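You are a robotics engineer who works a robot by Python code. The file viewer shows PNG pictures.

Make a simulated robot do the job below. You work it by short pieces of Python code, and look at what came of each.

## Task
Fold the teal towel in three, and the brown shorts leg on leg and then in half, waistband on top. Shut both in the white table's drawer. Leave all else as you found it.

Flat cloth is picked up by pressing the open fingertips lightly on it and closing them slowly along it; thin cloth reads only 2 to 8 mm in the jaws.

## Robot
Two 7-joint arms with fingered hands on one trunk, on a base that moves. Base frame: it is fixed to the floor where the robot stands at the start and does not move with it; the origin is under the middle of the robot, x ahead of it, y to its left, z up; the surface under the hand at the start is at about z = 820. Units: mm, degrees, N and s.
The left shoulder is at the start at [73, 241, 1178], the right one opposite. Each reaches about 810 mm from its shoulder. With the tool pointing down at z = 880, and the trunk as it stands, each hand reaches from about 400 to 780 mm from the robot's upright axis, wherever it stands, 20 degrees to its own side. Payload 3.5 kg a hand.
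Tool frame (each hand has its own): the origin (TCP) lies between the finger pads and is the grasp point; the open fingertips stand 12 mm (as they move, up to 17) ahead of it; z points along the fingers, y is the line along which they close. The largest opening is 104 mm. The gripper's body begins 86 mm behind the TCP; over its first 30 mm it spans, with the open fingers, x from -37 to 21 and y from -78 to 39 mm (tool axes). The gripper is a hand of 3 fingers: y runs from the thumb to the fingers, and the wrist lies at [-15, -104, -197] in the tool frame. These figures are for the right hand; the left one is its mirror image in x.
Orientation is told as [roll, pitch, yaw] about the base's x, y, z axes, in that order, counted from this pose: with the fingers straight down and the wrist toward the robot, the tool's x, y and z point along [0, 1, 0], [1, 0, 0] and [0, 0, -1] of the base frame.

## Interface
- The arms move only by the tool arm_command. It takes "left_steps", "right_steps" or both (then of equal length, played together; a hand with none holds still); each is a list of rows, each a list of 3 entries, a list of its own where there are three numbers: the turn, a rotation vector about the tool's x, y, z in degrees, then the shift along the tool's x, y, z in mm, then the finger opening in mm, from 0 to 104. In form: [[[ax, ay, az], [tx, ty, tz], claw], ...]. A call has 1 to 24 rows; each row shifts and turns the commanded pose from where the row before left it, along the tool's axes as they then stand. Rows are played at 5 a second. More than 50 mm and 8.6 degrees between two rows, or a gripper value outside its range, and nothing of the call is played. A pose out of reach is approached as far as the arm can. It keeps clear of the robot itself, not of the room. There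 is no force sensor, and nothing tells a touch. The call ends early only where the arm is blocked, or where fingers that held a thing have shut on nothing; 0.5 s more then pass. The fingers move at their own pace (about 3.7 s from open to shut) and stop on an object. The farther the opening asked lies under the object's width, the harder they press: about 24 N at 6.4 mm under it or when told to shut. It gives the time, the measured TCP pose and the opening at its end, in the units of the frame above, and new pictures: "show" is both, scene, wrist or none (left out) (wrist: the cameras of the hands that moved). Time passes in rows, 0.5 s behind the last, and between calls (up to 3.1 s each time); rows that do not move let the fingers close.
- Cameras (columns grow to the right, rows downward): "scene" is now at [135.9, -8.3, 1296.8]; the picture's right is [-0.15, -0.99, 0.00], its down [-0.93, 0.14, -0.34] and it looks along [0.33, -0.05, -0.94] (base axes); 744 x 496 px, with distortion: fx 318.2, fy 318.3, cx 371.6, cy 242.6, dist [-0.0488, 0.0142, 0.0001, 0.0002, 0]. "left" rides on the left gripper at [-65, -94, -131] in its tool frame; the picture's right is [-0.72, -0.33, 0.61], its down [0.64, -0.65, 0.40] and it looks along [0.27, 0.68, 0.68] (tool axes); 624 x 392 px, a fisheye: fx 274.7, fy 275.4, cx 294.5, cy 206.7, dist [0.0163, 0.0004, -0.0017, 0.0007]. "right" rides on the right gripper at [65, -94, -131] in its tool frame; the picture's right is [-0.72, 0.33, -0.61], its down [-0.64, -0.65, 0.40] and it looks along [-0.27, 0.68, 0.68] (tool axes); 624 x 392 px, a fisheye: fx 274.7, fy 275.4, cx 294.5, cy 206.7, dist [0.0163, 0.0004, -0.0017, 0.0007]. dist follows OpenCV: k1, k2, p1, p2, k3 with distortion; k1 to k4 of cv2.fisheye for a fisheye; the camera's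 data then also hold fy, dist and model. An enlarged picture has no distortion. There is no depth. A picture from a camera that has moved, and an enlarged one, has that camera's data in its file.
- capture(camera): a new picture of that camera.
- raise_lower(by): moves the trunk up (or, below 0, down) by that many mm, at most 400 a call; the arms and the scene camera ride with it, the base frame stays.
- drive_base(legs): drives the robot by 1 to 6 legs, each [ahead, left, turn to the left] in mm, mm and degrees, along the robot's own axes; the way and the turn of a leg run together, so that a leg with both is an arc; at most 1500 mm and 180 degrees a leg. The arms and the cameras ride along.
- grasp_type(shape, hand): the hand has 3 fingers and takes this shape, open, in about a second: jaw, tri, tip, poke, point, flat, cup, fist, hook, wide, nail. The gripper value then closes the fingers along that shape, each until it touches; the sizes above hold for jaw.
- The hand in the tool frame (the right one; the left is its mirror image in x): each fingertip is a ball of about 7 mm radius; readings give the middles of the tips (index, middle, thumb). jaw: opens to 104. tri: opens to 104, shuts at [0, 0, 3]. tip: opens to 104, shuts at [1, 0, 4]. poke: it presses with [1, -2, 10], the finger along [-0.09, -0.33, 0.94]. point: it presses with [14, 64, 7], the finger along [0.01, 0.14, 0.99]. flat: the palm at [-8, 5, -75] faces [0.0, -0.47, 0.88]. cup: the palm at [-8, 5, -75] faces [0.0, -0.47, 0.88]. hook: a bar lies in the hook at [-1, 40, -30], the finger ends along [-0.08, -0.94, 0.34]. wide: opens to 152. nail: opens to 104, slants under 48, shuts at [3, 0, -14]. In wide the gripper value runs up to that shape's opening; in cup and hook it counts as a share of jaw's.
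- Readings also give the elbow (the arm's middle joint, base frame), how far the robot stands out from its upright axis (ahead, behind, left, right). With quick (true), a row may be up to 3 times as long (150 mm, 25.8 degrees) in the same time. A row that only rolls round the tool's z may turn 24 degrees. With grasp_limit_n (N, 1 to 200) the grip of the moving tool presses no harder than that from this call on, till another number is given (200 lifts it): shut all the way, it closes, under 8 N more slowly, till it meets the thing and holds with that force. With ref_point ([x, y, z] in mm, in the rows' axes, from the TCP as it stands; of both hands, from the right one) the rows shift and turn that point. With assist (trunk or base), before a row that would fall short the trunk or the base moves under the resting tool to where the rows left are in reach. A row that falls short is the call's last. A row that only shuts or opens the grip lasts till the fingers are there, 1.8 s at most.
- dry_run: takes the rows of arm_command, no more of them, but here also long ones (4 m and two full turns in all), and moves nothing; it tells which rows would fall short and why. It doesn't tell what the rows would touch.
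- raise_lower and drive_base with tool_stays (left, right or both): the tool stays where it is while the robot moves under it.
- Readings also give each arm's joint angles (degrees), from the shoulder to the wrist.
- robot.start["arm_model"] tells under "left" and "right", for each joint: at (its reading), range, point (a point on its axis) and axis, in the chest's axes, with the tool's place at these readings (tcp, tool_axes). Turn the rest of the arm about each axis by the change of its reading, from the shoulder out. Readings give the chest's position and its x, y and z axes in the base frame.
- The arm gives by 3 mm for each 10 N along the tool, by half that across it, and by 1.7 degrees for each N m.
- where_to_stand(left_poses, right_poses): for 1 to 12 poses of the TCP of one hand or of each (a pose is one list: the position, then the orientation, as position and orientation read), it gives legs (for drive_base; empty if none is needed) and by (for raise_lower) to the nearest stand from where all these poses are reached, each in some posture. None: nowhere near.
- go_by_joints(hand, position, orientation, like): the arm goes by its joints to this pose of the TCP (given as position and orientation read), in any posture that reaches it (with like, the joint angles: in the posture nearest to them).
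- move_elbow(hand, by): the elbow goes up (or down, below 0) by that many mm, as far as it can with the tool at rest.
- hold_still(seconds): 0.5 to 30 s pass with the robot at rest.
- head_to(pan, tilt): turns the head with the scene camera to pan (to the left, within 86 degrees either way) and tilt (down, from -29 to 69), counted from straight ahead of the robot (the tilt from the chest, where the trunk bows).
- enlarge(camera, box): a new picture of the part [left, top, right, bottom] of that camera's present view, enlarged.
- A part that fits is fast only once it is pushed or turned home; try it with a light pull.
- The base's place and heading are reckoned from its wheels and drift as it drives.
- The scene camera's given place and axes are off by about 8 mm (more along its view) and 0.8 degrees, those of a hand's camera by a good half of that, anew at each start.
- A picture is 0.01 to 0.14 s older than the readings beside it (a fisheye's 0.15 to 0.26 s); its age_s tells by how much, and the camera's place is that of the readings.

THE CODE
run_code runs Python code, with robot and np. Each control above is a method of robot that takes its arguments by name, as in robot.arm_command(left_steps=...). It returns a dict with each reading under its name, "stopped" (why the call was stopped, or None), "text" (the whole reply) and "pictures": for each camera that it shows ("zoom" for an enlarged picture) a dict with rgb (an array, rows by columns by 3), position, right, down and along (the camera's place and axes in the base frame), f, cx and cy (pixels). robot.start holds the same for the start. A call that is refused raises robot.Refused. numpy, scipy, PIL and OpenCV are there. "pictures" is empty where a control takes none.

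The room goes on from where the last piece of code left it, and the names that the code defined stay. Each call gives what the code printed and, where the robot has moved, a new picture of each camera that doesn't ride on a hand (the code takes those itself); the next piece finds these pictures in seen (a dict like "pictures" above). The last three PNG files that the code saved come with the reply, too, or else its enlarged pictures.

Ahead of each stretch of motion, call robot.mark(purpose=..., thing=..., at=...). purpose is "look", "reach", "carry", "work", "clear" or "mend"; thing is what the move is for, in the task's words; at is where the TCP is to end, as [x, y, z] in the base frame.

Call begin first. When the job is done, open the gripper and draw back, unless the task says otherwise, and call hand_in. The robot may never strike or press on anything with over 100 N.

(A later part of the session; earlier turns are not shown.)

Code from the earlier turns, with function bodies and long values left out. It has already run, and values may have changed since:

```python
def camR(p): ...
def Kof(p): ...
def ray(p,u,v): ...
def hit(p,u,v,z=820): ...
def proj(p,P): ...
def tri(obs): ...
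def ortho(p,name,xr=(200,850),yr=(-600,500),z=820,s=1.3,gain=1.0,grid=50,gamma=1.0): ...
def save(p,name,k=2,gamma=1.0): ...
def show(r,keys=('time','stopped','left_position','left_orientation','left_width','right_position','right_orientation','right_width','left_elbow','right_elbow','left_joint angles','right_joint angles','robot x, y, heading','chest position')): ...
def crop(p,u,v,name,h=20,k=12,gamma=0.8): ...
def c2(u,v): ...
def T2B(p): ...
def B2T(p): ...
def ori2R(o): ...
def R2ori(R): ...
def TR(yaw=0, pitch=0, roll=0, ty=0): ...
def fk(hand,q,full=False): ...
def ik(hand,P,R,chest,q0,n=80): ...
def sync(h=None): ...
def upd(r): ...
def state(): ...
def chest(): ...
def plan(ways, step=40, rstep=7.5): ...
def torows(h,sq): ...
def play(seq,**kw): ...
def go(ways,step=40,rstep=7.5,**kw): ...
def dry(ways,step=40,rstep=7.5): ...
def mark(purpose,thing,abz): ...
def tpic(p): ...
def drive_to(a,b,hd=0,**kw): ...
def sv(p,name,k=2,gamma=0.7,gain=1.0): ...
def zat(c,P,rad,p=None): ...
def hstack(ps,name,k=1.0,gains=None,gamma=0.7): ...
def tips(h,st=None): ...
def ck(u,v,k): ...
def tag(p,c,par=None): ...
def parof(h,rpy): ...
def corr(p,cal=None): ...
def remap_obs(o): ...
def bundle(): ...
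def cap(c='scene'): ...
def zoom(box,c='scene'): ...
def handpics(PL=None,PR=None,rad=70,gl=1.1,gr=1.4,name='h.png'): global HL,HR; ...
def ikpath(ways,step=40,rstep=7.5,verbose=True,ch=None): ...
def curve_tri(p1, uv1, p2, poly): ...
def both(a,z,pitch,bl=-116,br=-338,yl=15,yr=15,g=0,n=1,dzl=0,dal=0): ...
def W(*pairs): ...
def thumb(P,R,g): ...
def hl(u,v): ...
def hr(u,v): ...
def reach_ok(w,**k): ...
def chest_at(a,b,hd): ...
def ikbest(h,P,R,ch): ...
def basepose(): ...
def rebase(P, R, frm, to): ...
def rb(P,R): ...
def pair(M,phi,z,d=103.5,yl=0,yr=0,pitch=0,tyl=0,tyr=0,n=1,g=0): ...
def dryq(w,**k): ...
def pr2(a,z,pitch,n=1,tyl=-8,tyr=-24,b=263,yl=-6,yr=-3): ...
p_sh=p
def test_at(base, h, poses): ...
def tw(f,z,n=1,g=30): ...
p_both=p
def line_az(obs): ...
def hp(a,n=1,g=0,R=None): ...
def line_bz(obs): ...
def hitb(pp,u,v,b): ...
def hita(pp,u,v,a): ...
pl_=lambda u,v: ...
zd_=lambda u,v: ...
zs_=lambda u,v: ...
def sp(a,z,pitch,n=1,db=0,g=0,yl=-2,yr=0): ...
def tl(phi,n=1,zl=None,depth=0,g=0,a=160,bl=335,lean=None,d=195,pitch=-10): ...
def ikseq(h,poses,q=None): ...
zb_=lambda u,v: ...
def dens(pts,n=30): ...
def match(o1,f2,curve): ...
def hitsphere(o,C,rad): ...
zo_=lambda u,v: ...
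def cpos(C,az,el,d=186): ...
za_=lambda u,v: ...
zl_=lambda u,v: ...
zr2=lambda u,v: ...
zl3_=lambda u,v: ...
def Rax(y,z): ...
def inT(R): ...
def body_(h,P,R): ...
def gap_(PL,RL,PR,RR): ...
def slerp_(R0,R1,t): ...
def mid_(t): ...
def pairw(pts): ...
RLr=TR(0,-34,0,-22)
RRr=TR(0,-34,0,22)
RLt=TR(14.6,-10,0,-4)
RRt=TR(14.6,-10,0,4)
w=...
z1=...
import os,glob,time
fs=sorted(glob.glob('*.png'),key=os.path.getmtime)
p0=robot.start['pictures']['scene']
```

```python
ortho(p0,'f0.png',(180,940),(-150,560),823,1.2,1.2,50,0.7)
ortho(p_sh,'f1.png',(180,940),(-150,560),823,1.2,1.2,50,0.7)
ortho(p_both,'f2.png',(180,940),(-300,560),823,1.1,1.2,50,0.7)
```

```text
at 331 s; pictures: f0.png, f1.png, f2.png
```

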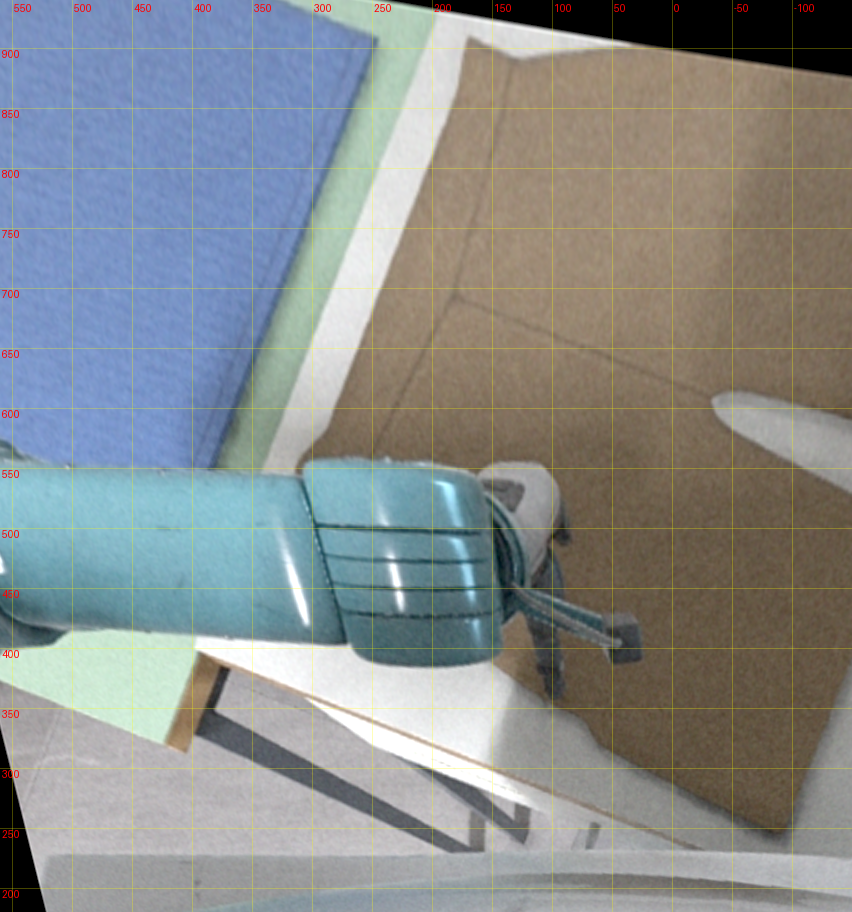

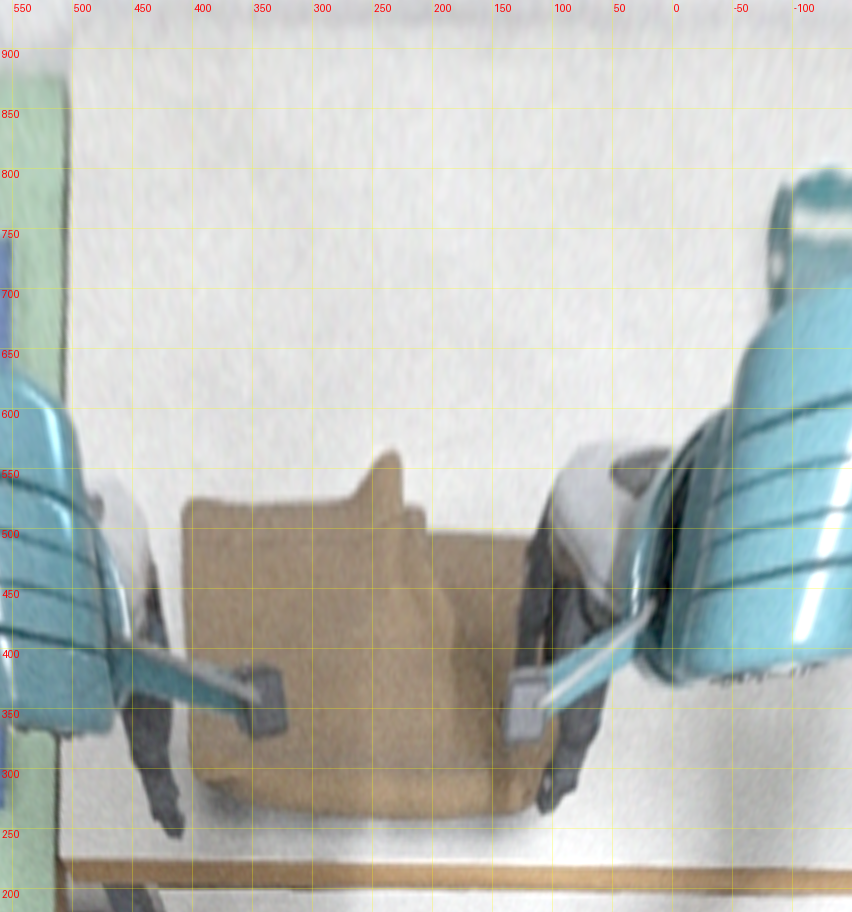

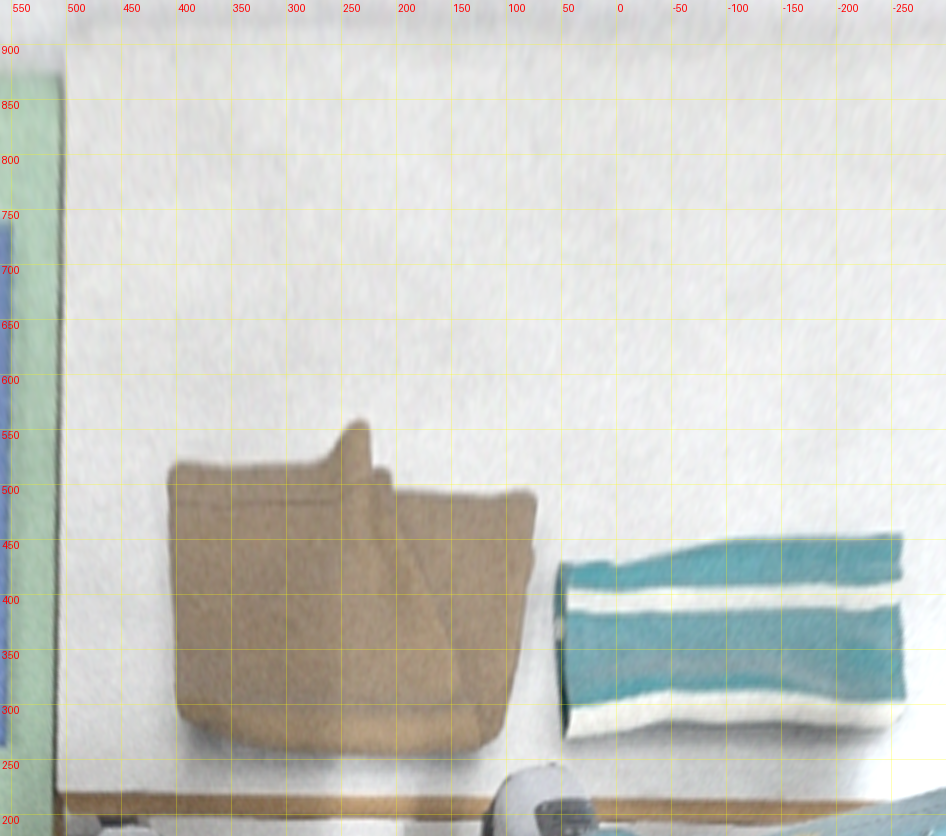

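```python
zsh0=z1
RLp=TR(0,-15,0,3); RRp=TR(88,-3,0,0)
w={'left':[(np.array([170,300,860.]),slerp_(RLt,RLp,.4),28,3),(np.array([160,300,790.]),slerp_(RLt,RLp,.8),14,3),(np.array([162,300,735.]),RLp,0,5)],
   'right':[(np.array([170,105,885.]),slerp_(RRt,RRp,.35),42,4),(np.array([125,92,820.]),slerp_(RRt,RRp,.75),42,4),(np.array([112,88,745.]),RRp,42,3)]}
print(reach_ok(w)); ikpath(w)
print([gap_(l[0],l[1],r[0],r[1]) for l,r in zip(w['left'],w['right'])])
print(test_at(basepose(),'right',[(np.array([112,88,745.]),RRp),(np.array([110,100,700.]),RRp),(np.array([60,85,760.]),TR(80,-3)),(np.array([20,74,700.]),TR(71,-3)),(np.array([100,105,697.]),TR(88,-3))]))
```

```text
13 rows: every row is in reach
left fingertips at the last pose, as now bent (base frame): [[284.0, 205.0, 739.0], [290.0, 221.0, 740.0], [235.0, 231.0, 725.0]]
right fingertips at the last pose, as now bent (base frame): [[143.0, 69.0, 743.0], [158.0, 63.0, 743.0], [126.0, 15.0, 741.0]]
True
left worst 0.3 q [  72.79    9.24 -109.04   71.54   10.63  -61.23  101.45] elbow [ -93.12  523.66 1040.16]
right worst 0.2 q [ 71.27  31.64 -89.19  55.06 122.63 -53.82 -85.2 ] elbow [-115.18 -112.95 1055.74]
[(np.float64(90.2), 0, 0), (np.float64(97.7), 0, 4), (np.float64(96.7), 0, 4)]
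every row is in reach
at 331 s; pictures: scene
```

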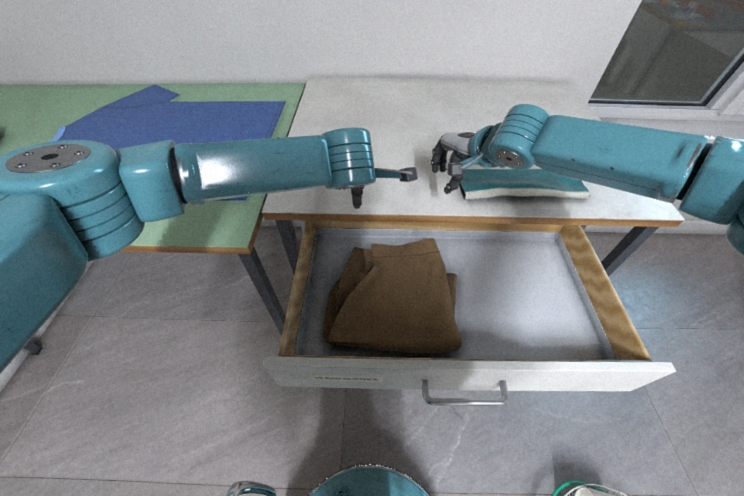

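```python
mark('mend','brown shorts',w['right'][-1][0])
go(w); state()
s=cap('scene'); l=cap('left'); r_=cap('right')
sv(s,'s.png',1.5,0.7); sv(l,'l.png',2,0.7); sv(r_,'r.png',2,0.6)
```

```text
t 334.1 stopped None
left abz [163.65 299.76 735.6 ] rpy [  3.  -15.   -0.1] w 0.0 | cmd [162. 300. 735.] 0.0 | q [73.5, 9.0, -109.9, 71.3, 11.3, -60.9, 101.9] elb [ -91.13  522.02 1042.  ]
right abz [113.42  87.67 745.  ] rpy [ 0.1 -2.8 88.2] w 41.1 | cmd [112.  88. 745.] 42.0 | q [70.3, 31.2, -86.5, 54.4, 120.2, -55.4, -84.6] elb [-115.95 -110.92 1051.  ]
base [-436.03  259.15] 0.6000000000000014 chest [-379.2   259.55 1181.6 ] [0.9257, -0.3483, -0.1477] trunk [-276.0, 478.0]
at 334 s; pictures: scene, s.png, l.png, r.png
```

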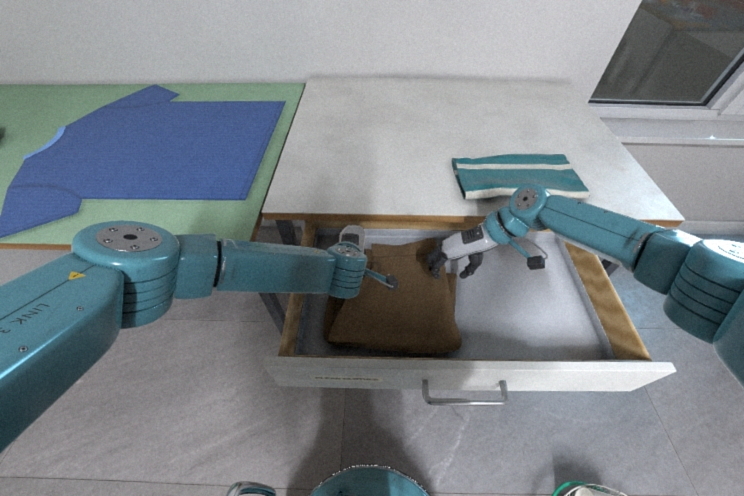

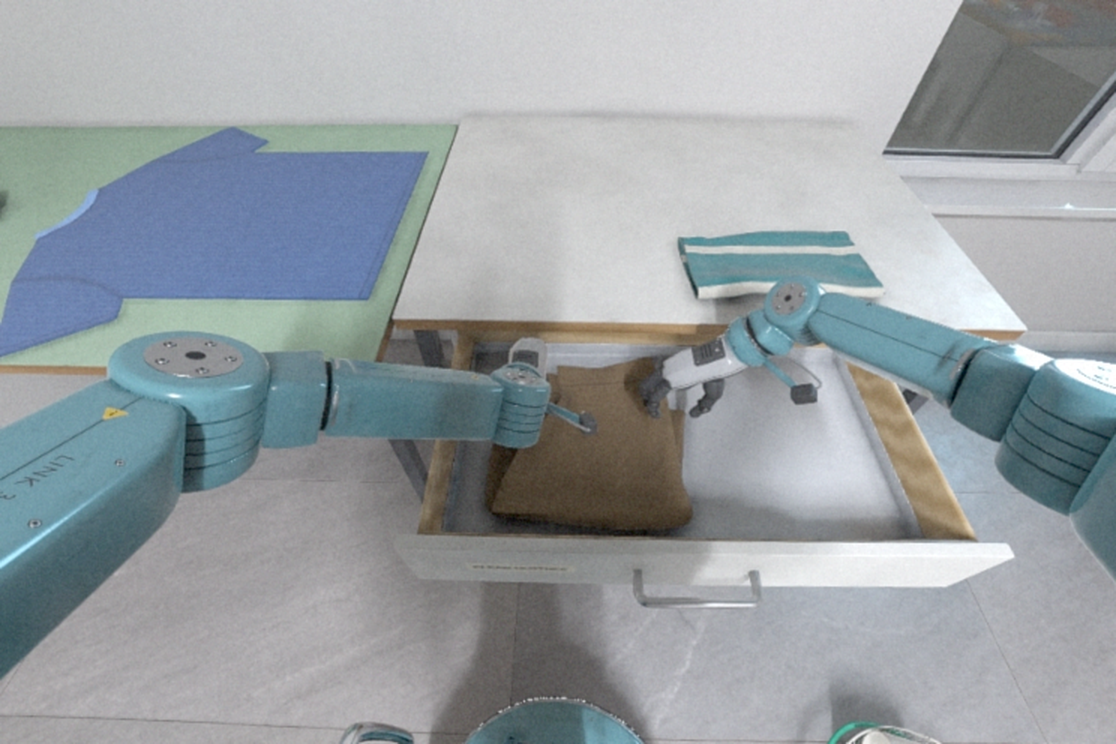

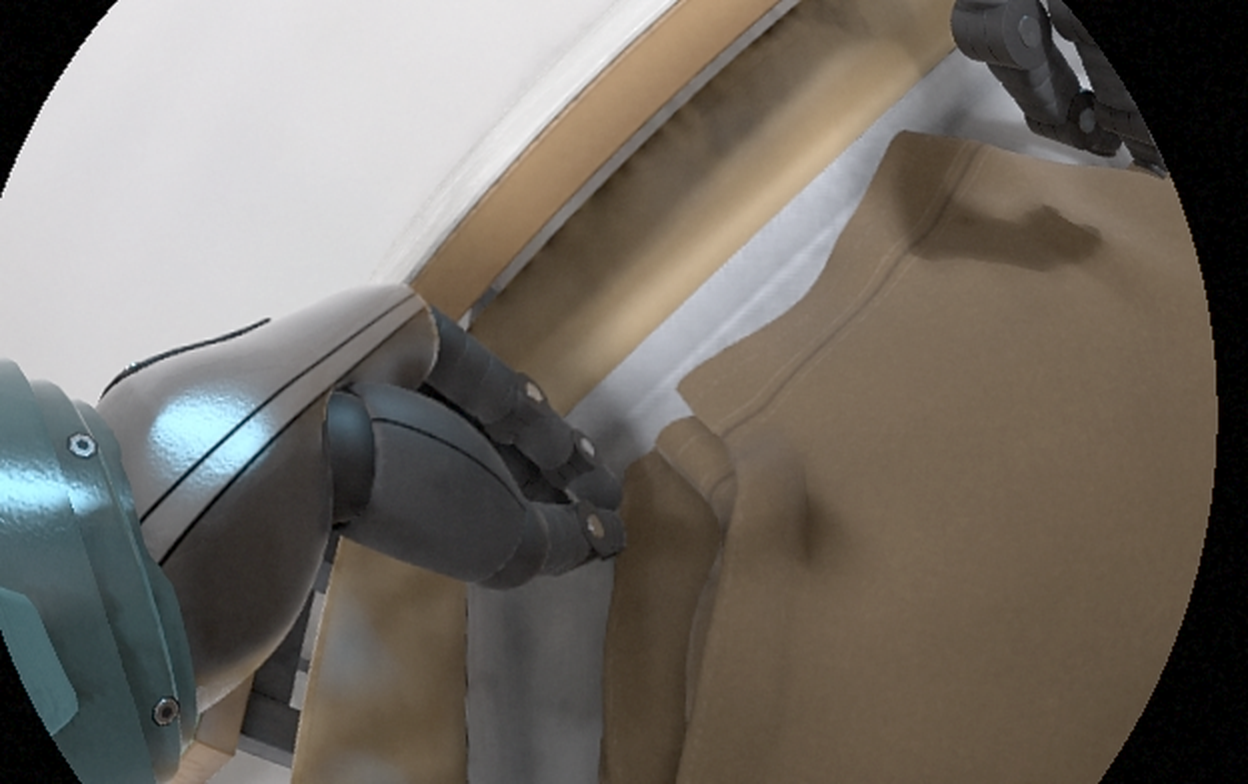

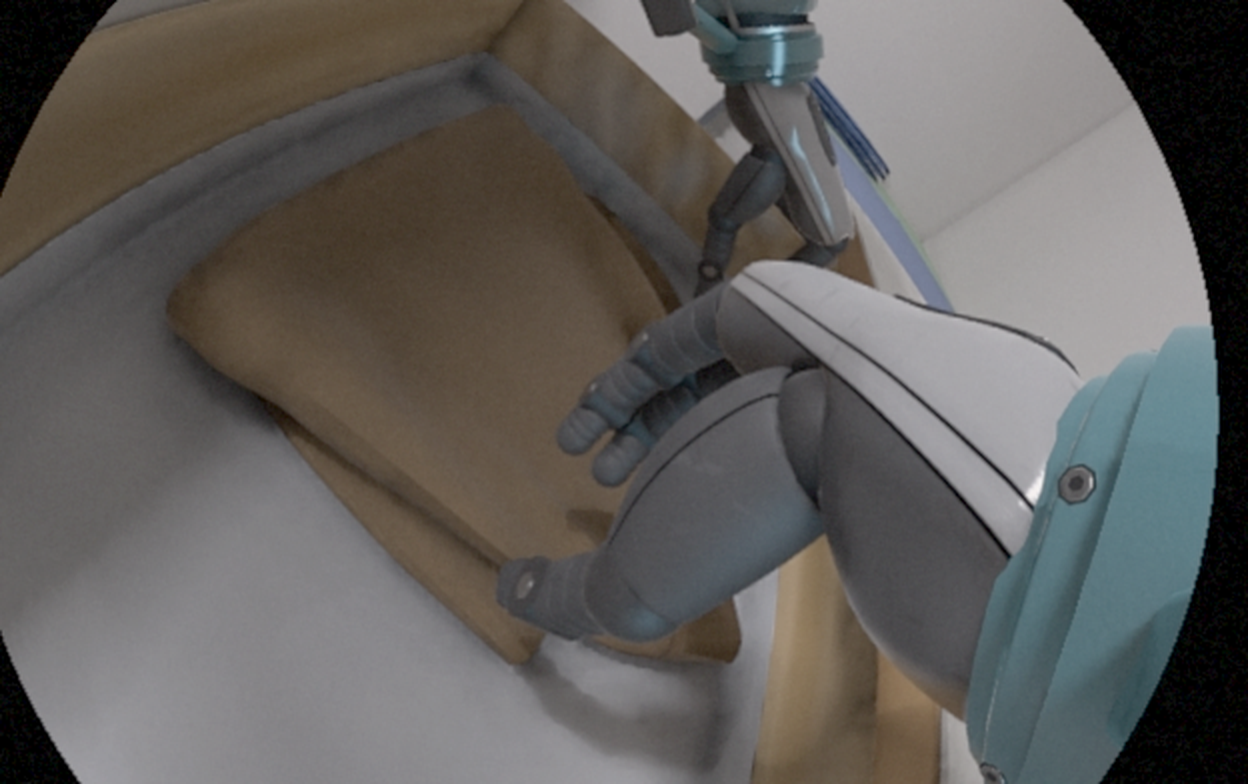

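```python
HR=zat('right',[100,80,692],110); HL=zat('left',[190,280,692],70)
sv(HR,'hr.png',1.2,0.55); sv(HL,'hl.png',1.2,0.6)
print(HR['rgb'].shape,HL['rgb'].shape,zsh0['rgb'].shape)
import inspect
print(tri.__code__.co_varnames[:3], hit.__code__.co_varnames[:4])
```

```text
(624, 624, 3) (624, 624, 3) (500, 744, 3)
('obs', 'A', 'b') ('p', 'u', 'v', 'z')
at 334 s; pictures: hr.png, hl.png
```

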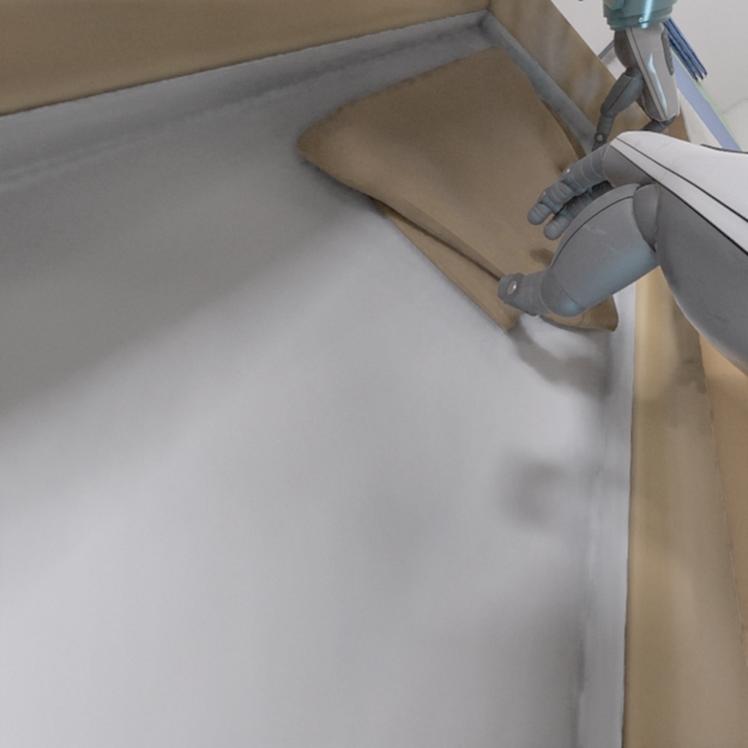

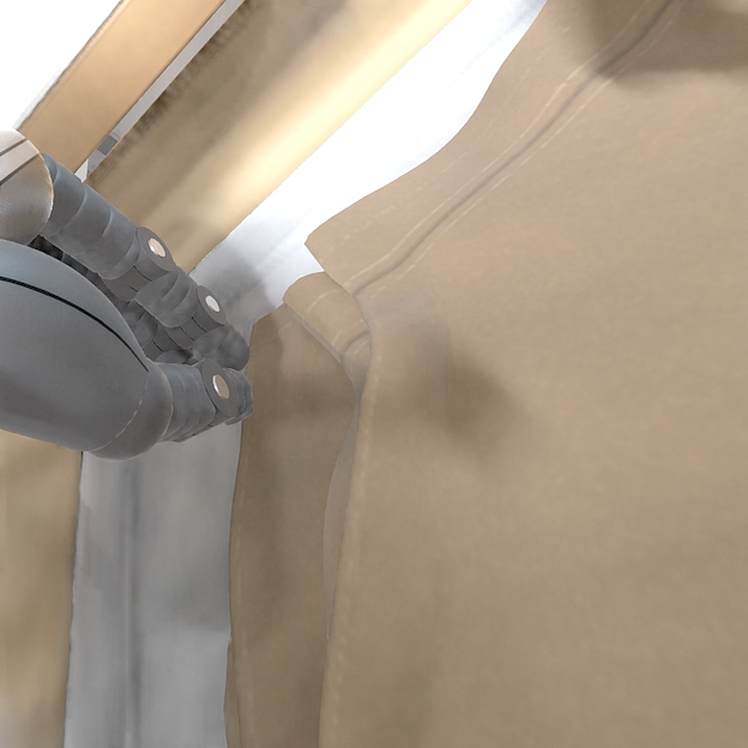

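```python
def T3(*obs):
    out=tri([(p,u/k,v/k) for p,k,u,v in obs])
    return out
for name,obs in dict(inner=[(zsh0,1.3,739,249),(r_,2,517,665)],outer=[(zsh0,1.3,313,133),(HL,1.2,252,326)],B1=[(zsh0,1.3,383,121),(HL,1.2,306,243)],A=[(zsh0,1.3,643,97),(l,2,903,131),(r_,2,738,650)],A2=[(l,2,903,131),(r_,2,738,650)],B2=[(zsh0,1.3,350,141),(HL,1.2,283,300)]).items():
    print(name,T3(*obs))
HR2=zat('right',[100,90,695],55); sv(HR2,'hr.png',1.4,0.55)
print(B2T(HR2['position']),B2T(HL['position']))
```

```text
inner (array([148.33,  55.75, 687.37]), array([1.35, 1.35]))
outer (array([228.81, 305.62, 692.48]), array([0.46, 0.46]))
B1 (array([228.02, 262.68, 705.88]), array([0.38, 0.38]))
A (array([247.37, 106.2 , 708.06]), array([3.06, 2.56, 1.15]))
A2 (array([248.59, 108.03, 707.15]), array([0.87, 0.87]))
B2 (array([214.24, 282.63, 702.96]), array([0.78, 0.78]))
[ 51.77   8.44 870.1 ] [-44.32 226.19 831.83]
at 334 s; pictures: hr.png
```

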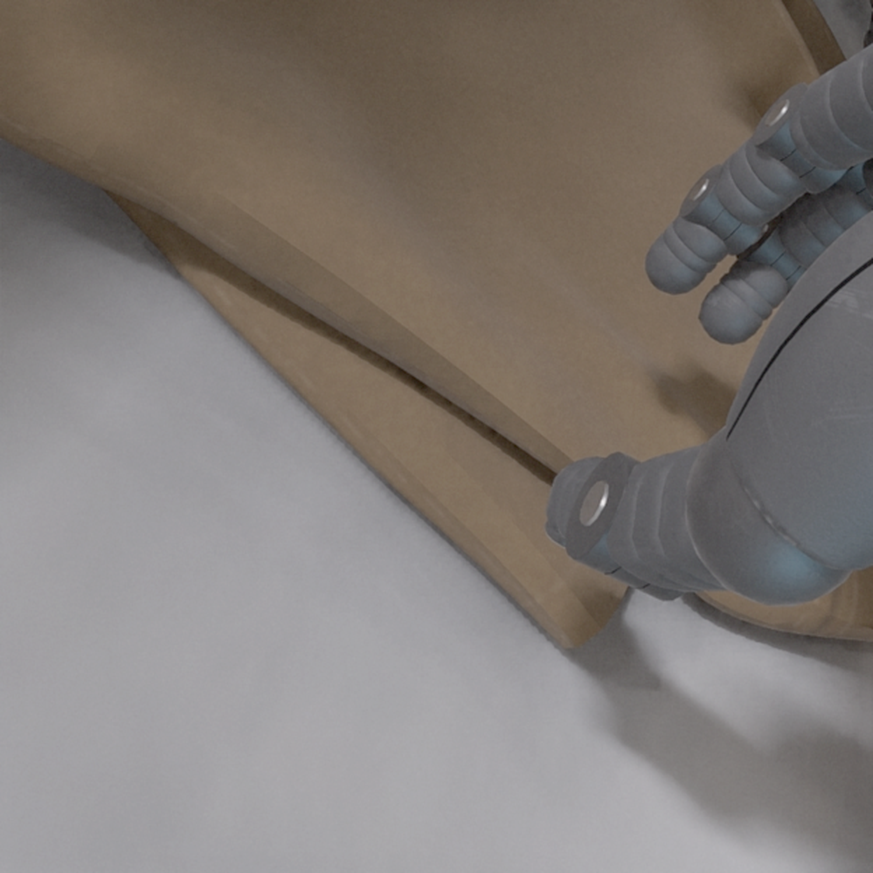

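```python
w={'left':[(np.array([173,301,712.]),RLp,0,2),(np.array([174,301,699.]),RLp,0,4)],
   'right':[(np.array([116,94,720.]),RRp,34,2),(np.array([116,95,705.]),RRp,34,4)]}
if reach_ok(w):
    mark('mend','brown shorts',w['right'][-1][0])
    go(w); state(); print(tips('left'),tips('right'))
    HR=zat('right',[116,95,700],50); HL=zat('left',[174,301,695],60)
    sv(HR,'hr.png',1.4,0.55); sv(HL,'hl.png',1.2,0.6)
    z1=zoom([400,235,500,305],'scene'); sv(z1,'z1.png',1.2,0.55)
```

```text
6 rows: every row is in reach
left fingertips at the last pose, as now bent (base frame): [[274.0, 210.0, 698.0], [279.0, 226.0, 698.0], [268.0, 218.0, 697.0]]
right fingertips at the last pose, as now bent (base frame): [[149.0, 75.0, 702.0], [165.0, 68.0, 702.0], [132.0, 20.0, 701.0]]
t 335.8 stopped None
left abz [175.68 299.66 700.1 ] rpy [  2.9 -15.    0. ] w 0.0 | cmd [174. 301. 699.] 0.0 | q [69.0, 4.6, -109.7, 58.6, 8.8, -53.7, 102.2] elb [-102.77  499.34 1021.  ]
right abz [117.67  94.44 705.3 ] rpy [ 0.1 -2.8 88.1] w 35.4 | cmd [116.  95. 705.] 34.0 | q [66.4, 23.6, -83.7, 40.5, 121.0, -56.9, -92.7] elb [-111.91  -74.02 1028.  ]
base [-436.03  259.15] 0.6000000000000014 chest [-379.2   259.55 1181.6 ] [0.9257, -0.3483, -0.1477] trunk [-276.0, 478.0]
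[[179.   293.09 698.16]
 [177.07 312.   698.01]
 [175.58 302.16 700.1 ]] [[112.68 119.1  702.2 ]
 [129.15 117.83 702.64]
 [117.25  69.81 701.29]]
at 336 s; pictures: scene, hr.png, hl.png, z1.png
```

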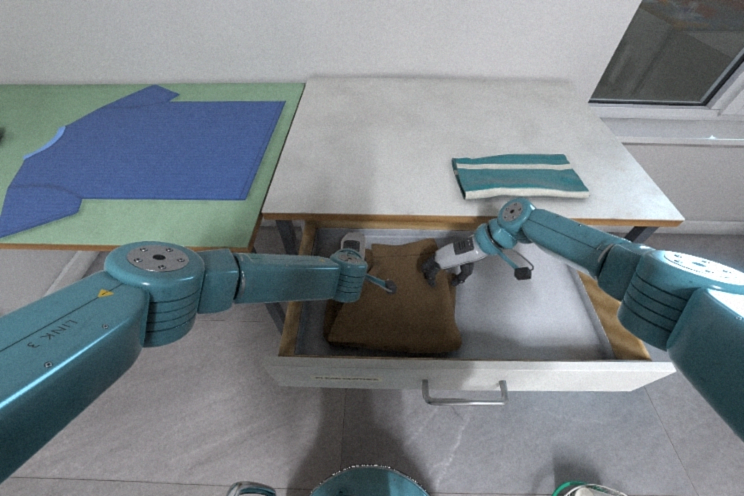

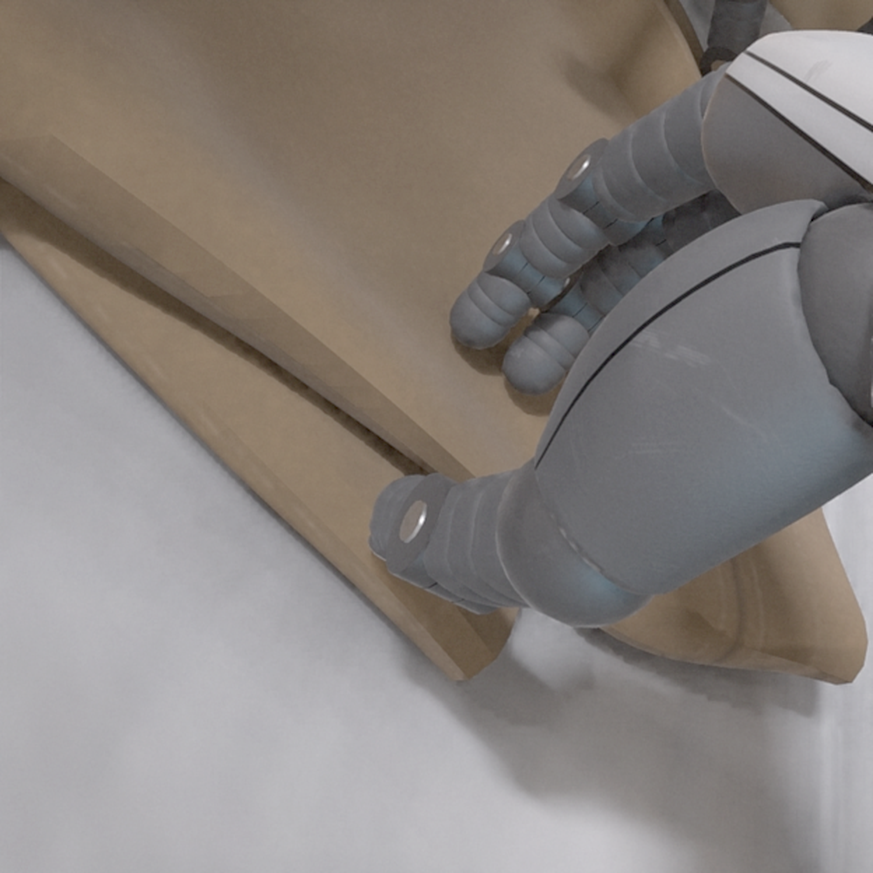

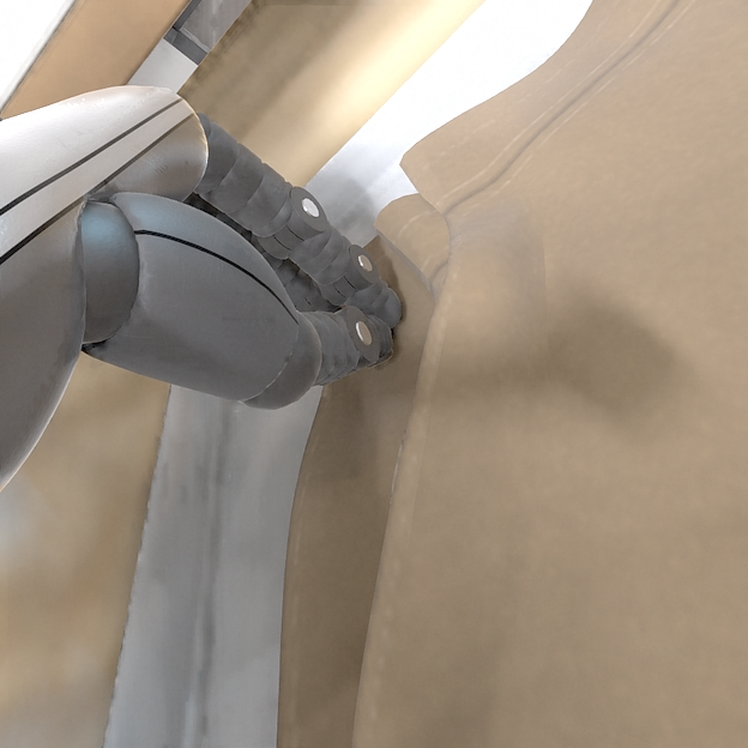

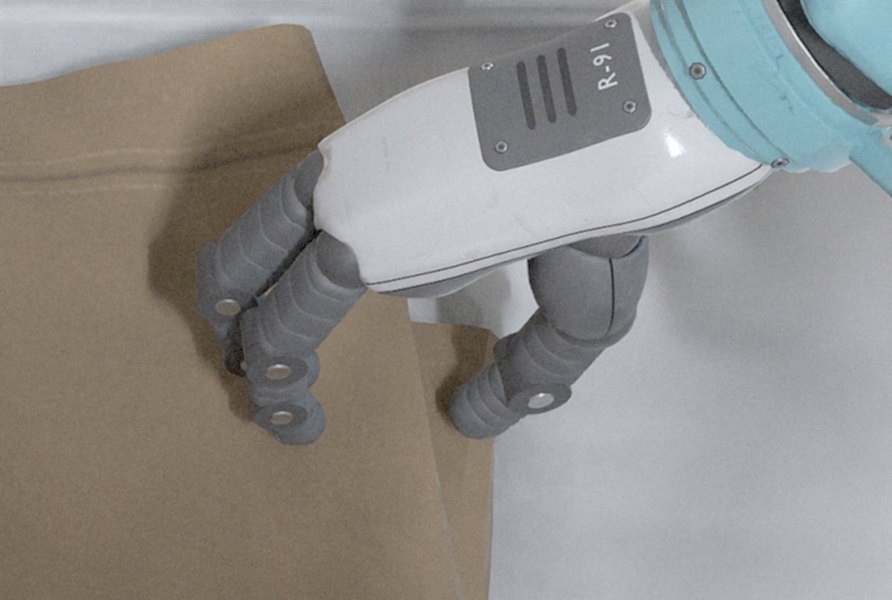

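```python
for uv in [(230,325),(330,400),(420,465)]:
    print('sil',[hitb(HR,uv[0]/1.4,uv[1]/1.4,b) for b in (83,86)])
for uv in [(230,268),(330,352),(470,480)]:
    print('facet',[hitb(HR,uv[0]/1.4,uv[1]/1.4,b) for b in (88,91)])
print('low edge',[B2T(hit(HR,u/1.4,v/1.4,687)) if False else hit(HR,u/1.4,v/1.4,687) for u,v in [(130,375),(300,545),(455,680)]])
print('inner',T3((HR,1.4,458,681),(HR2,1.4,568,648),(z1,1.2,497,335)))
print('scene seam',[hit(z1,u/1.2,v/1.2,698) for u,v in [(412,325),(428,420),(445,520)]])
print(T3((z1,1.2,297,422),(HR,1.4,478,318)),T3((z1,1.2,476,412),(HR,1.4,398,530)))
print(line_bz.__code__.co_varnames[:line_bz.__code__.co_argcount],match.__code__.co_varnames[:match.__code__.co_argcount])
```

```text
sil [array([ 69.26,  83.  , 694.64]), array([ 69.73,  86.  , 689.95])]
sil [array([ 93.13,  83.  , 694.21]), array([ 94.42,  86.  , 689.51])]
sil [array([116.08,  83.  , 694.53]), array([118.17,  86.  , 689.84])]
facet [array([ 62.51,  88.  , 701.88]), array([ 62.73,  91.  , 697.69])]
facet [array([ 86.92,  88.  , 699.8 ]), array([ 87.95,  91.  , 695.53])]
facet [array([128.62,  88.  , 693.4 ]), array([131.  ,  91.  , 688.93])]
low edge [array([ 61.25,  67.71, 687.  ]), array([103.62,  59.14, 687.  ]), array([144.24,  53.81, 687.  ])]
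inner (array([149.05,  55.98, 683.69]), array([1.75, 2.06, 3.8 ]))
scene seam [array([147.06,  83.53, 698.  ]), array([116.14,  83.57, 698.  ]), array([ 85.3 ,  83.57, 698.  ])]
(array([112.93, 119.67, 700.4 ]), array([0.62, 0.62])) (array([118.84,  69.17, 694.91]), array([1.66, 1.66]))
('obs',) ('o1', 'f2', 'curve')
at 336 s; pictures: none, as the robot has not moved
```

```python
w={'left':[(np.array([174,301,696.]),RLp,0,2),(np.array([174,301,696.]),RLp,0,5),(np.array([174,301,696.]),RLp,0,5),(np.array([174,301,696.]),RLp,0,3)],
   'right':[(np.array([116,96,701.5]),RRp,34,2),(np.array([116.3,103,702.]),RRp,17,5),(np.array([116.5,110,704.]),RRp,0,5),(np.array([116.5,110,704.]),RRp,0,3)]}
if reach_ok(w):
    mark('mend','brown shorts',w['right'][-1][0])
    go(w); state(); print(tips('left'),tips('right'))
    HR=zat('right',[116,100,700],50); HL=zat('left',[174,301,695],60)
    sv(HR,'hr.png',1.4,0.55); sv(HL,'hl.png',1.0,0.6)
    z1=zoom([400,235,500,305],'scene'); sv(z1,'z1.png',1.2,0.55)
```

```text
15 rows: every row is in reach
left fingertips at the last pose, as now bent (base frame): [[272.0, 209.0, 695.0], [277.0, 228.0, 695.0], [272.0, 219.0, 696.0]]
right fingertips at the last pose, as now bent (base frame): [[153.0, 85.0, 701.0], [169.0, 78.0, 701.0], [140.0, 37.0, 699.0]]
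t 339.1 stopped None
left abz [175.74 299.79 697.4 ] rpy [  2.9 -14.9  -0. ] w 0.0 | cmd [174. 301. 696.] 0.0 | q [68.6, 4.4, -109.7, 57.9, 8.6, -53.3, 102.3] elb [-103.35  498.04 1019.  ]
right abz [117.59 109.73 703.4 ] rpy [ 0.1 -2.8 88.1] w 5.4 | cmd [116.5 110.  704. ] 0.0 | q [67.3, 22.2, -86.9, 40.6, 123.1, -54.9, -91.9] elb [-108.46  -66.27 1030.  ]
base [-436.03  259.15] 0.6000000000000014 chest [-379.11  259.58 1181.5 ] [0.9257, -0.3483, -0.1478] trunk [-276.0, 478.0]
[[178.22 293.37 694.3 ]
 [178.33 310.73 695.45]
 [176.19 301.37 698.02]] [[109.14 117.75 700.69]
 [127.61 116.38 701.92]
 [115.26 106.01 703.22]]
at 339 s; pictures: scene, hr.png, hl.png, z1.png
```

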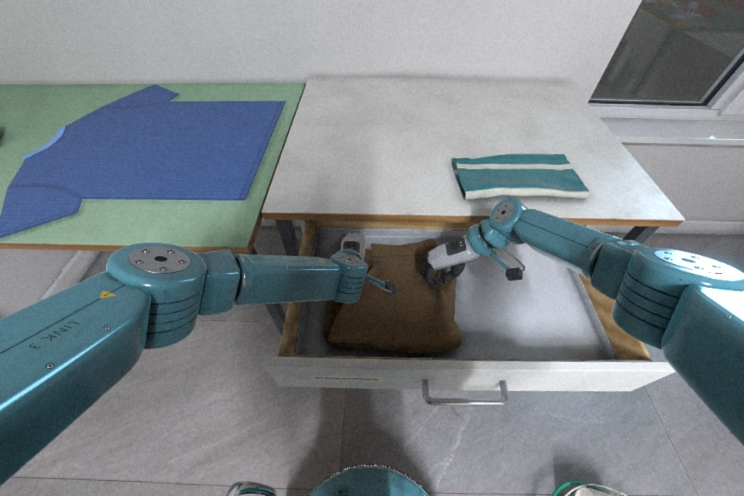

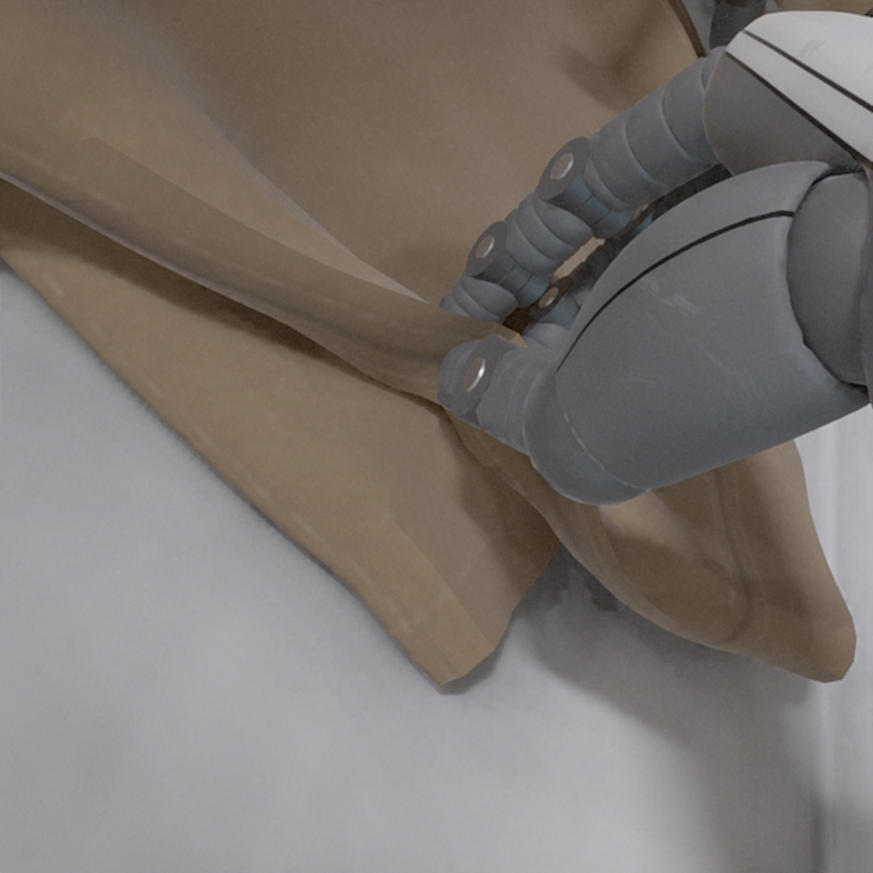

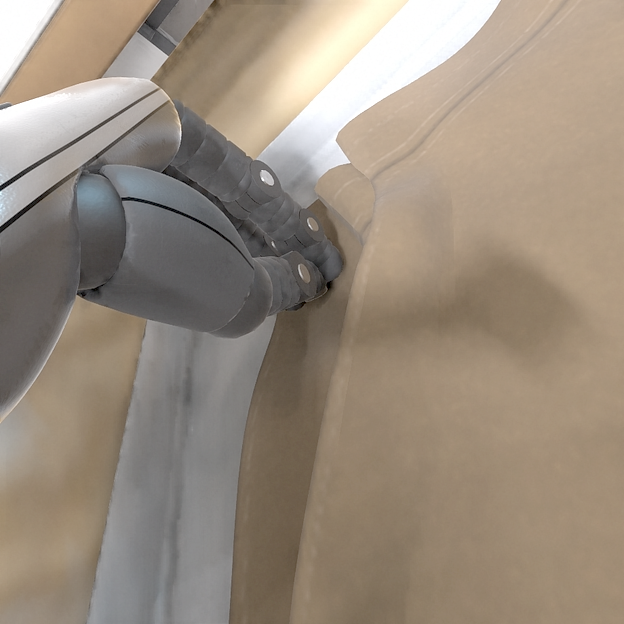

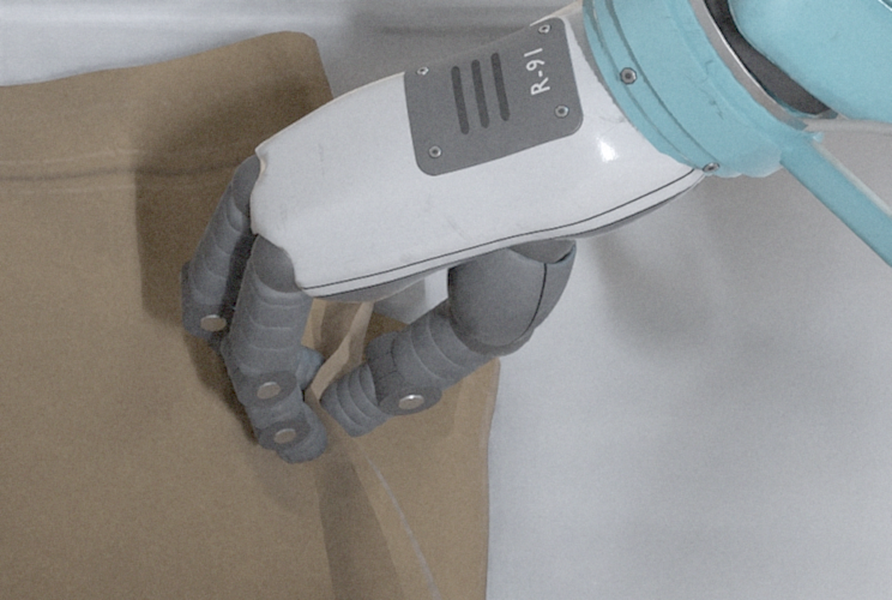

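```python
PP=np.array([174,301,694.])
w={'left':[(PP,RLp,0,2),(PP,RLp,0,3),(PP,RLp,0,4),(PP,RLp,0,3)],
   'right':[(np.array([112,109,725.]),TR(87,-3),0,2),(np.array([95,103,745.]),TR(83,-3),0,3),(np.array([62,90,750.]),TR(76,-3),0,4),(np.array([50,85,745.]),TR(73,-3),0,3)]}
if reach_ok(w):
    mark('mend','brown shorts',w['right'][-1][0])
    go(w); state()
    s=cap('scene'); l=cap('left'); r_=cap('right')
    z1=zoom([300,215,520,370],'scene'); sv(z1,'z1.png',1.3,0.6)
    sv(l,'l.png',1.6,0.7); sv(r_,'r.png',2,0.55)
```

```text
12 rows: every row is in reach
left fingertips at the last pose, as now bent (base frame): [[271.0, 210.0, 692.0], [278.0, 226.0, 693.0], [272.0, 218.0, 695.0]]
right fingertips at the last pose, as now bent (base frame): [[76.0, 72.0, 742.0], [91.0, 60.0, 743.0], [74.0, 59.0, 745.0]]
t 342.0 stopped None
left abz [175.79 299.92 695.2 ] rpy [  2.9 -14.9  -0. ] w 0.0 | cmd [174. 301. 694.] 0.0 | q [68.3, 4.2, -109.7, 57.3, 8.4, -52.9, 102.4] elb [-103.92  496.75 1018.  ]
right abz [ 51.59  84.93 745.2 ] rpy [-0.1 -3.  73.2] w 5.4 | cmd [ 50.  85. 745.] 0.0 | q [72.6, 47.3, -98.9, 86.6, 108.4, -30.2, -54.2] elb [-156.13 -182.04 1076.  ]
base [-436.03  259.15] 0.6000000000000014 chest [-379.01  259.62 1181.6 ] [0.9257, -0.3483, -0.1479] trunk [-276.0, 478.0]
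at 342 s; pictures: scene, z1.png, l.png, r.png
```

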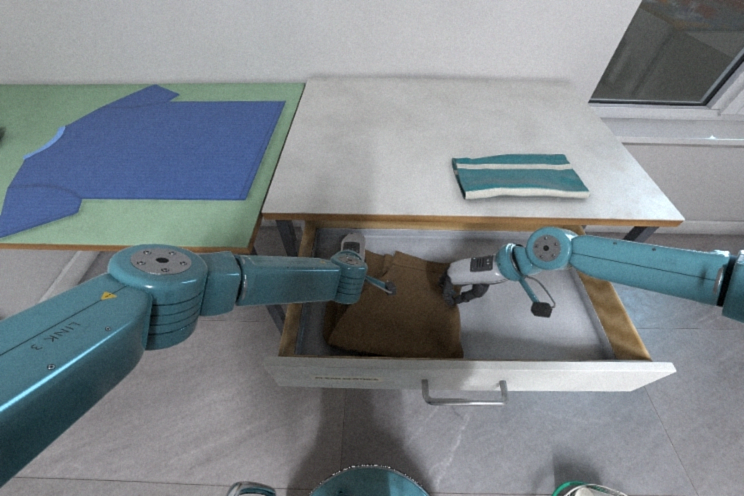

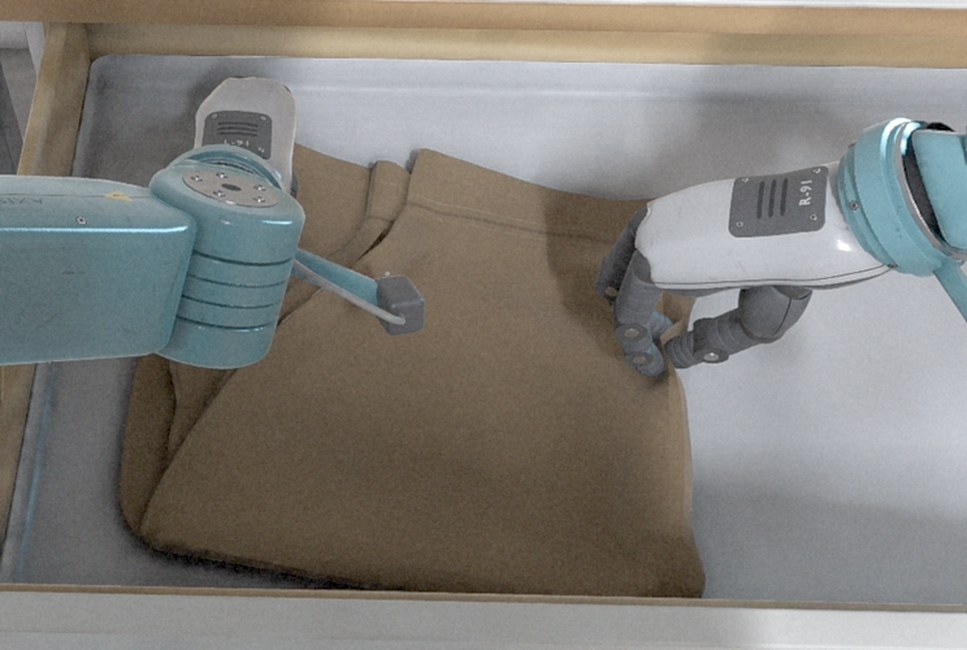

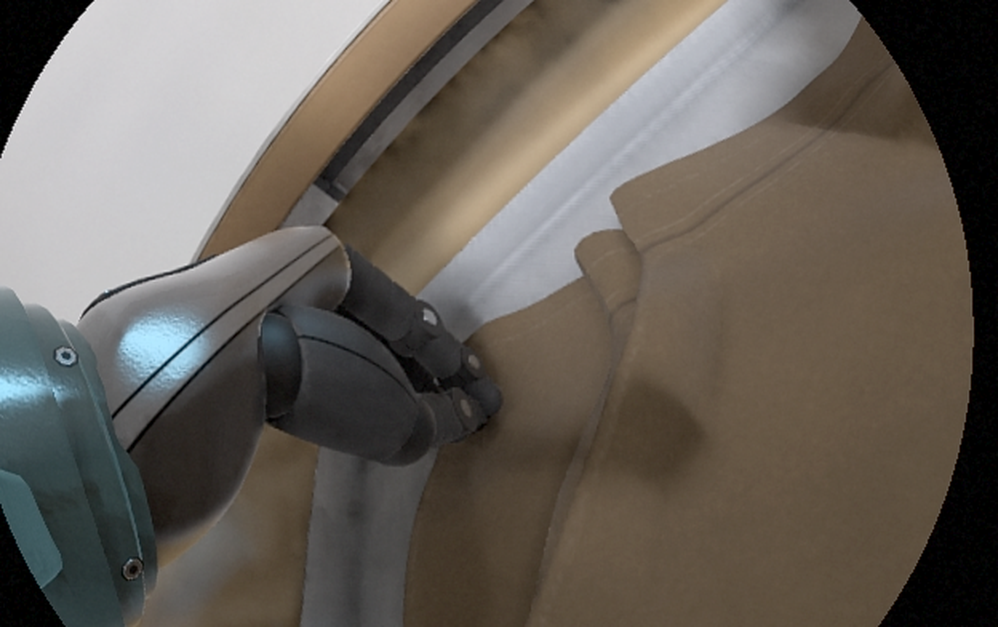

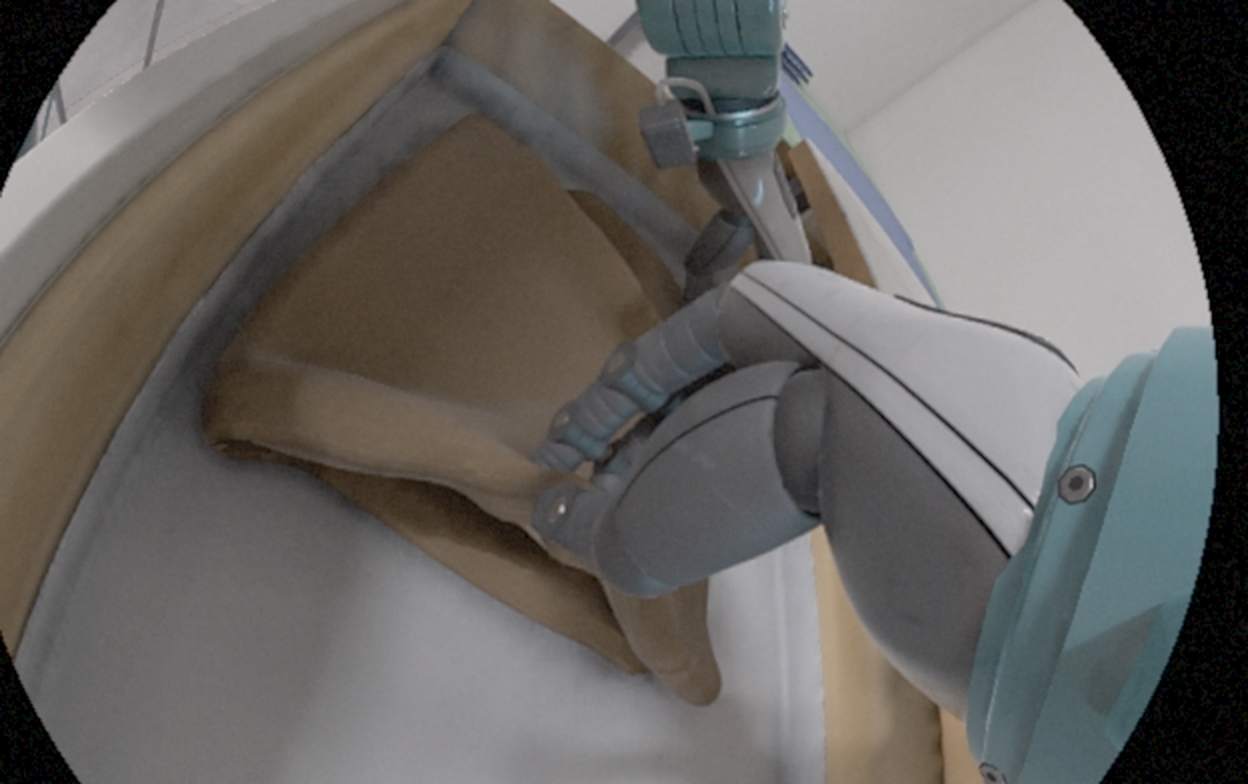

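```python
print('B1',T3((z1,1.3,420,149),(l,1.6,612,194)),'B2',T3((z1,1.3,374,162),(l,1.6,577,242)))
print('hem pts',hit(z1,298/1.3,145/1.3,689),hit(z1,368/1.3,166/1.3,689),hit(l,480/1.6,329/1.6,689),hit(l,582/1.6,279/1.6,689))
print('inner',hit(r_,640/2,673/2,685),'A',[hit(r_,708/2,702/2,z) for z in (688,698)])
print('waist',[hit(z1,u/1.3,v/1.3,700) for u,v in [(540,185),(600,197),(650,202)]])
print('fold R',[hit(r_,u/2,v/2,700) for u,v in [(205,430),(215,375),(300,262)]], 'wall base',[hit(r_,u/2,v/2,705) for u,v in [(100,480),(200,305),(300,185)]])
```

```text
B1 (array([207.82, 202.33, 704.65]), array([0.16, 0.16])) B2 (array([196.72, 228.06, 706.16]), array([1.84, 1.84]))
hem pts [222.38 275.53 689.  ] [206.63 232.79 689.  ] [229.49 288.21 689.  ] [201.86 234.97 689.  ]
inner [142.61  54.26 685.  ] A [array([187.9 ,  45.34, 688.  ]), array([175.68,  43.16, 698.  ])]
waist [array([185.22, 132.11, 700.  ]), array([176.86,  97.85, 700.  ]), array([173.55,  69.12, 700.  ])]
fold R [array([-56.96,  78.39, 700.  ]), array([-62.84,  97.39, 700.  ]), array([-58.39, 158.92, 700.  ])] wall base [array([-78.45,  47.19, 705.  ]), array([-79.76, 115.34, 705.  ]), array([-78.02, 192.6 , 705.  ])]
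at 342 s; pictures: none, as the robot has not moved
```

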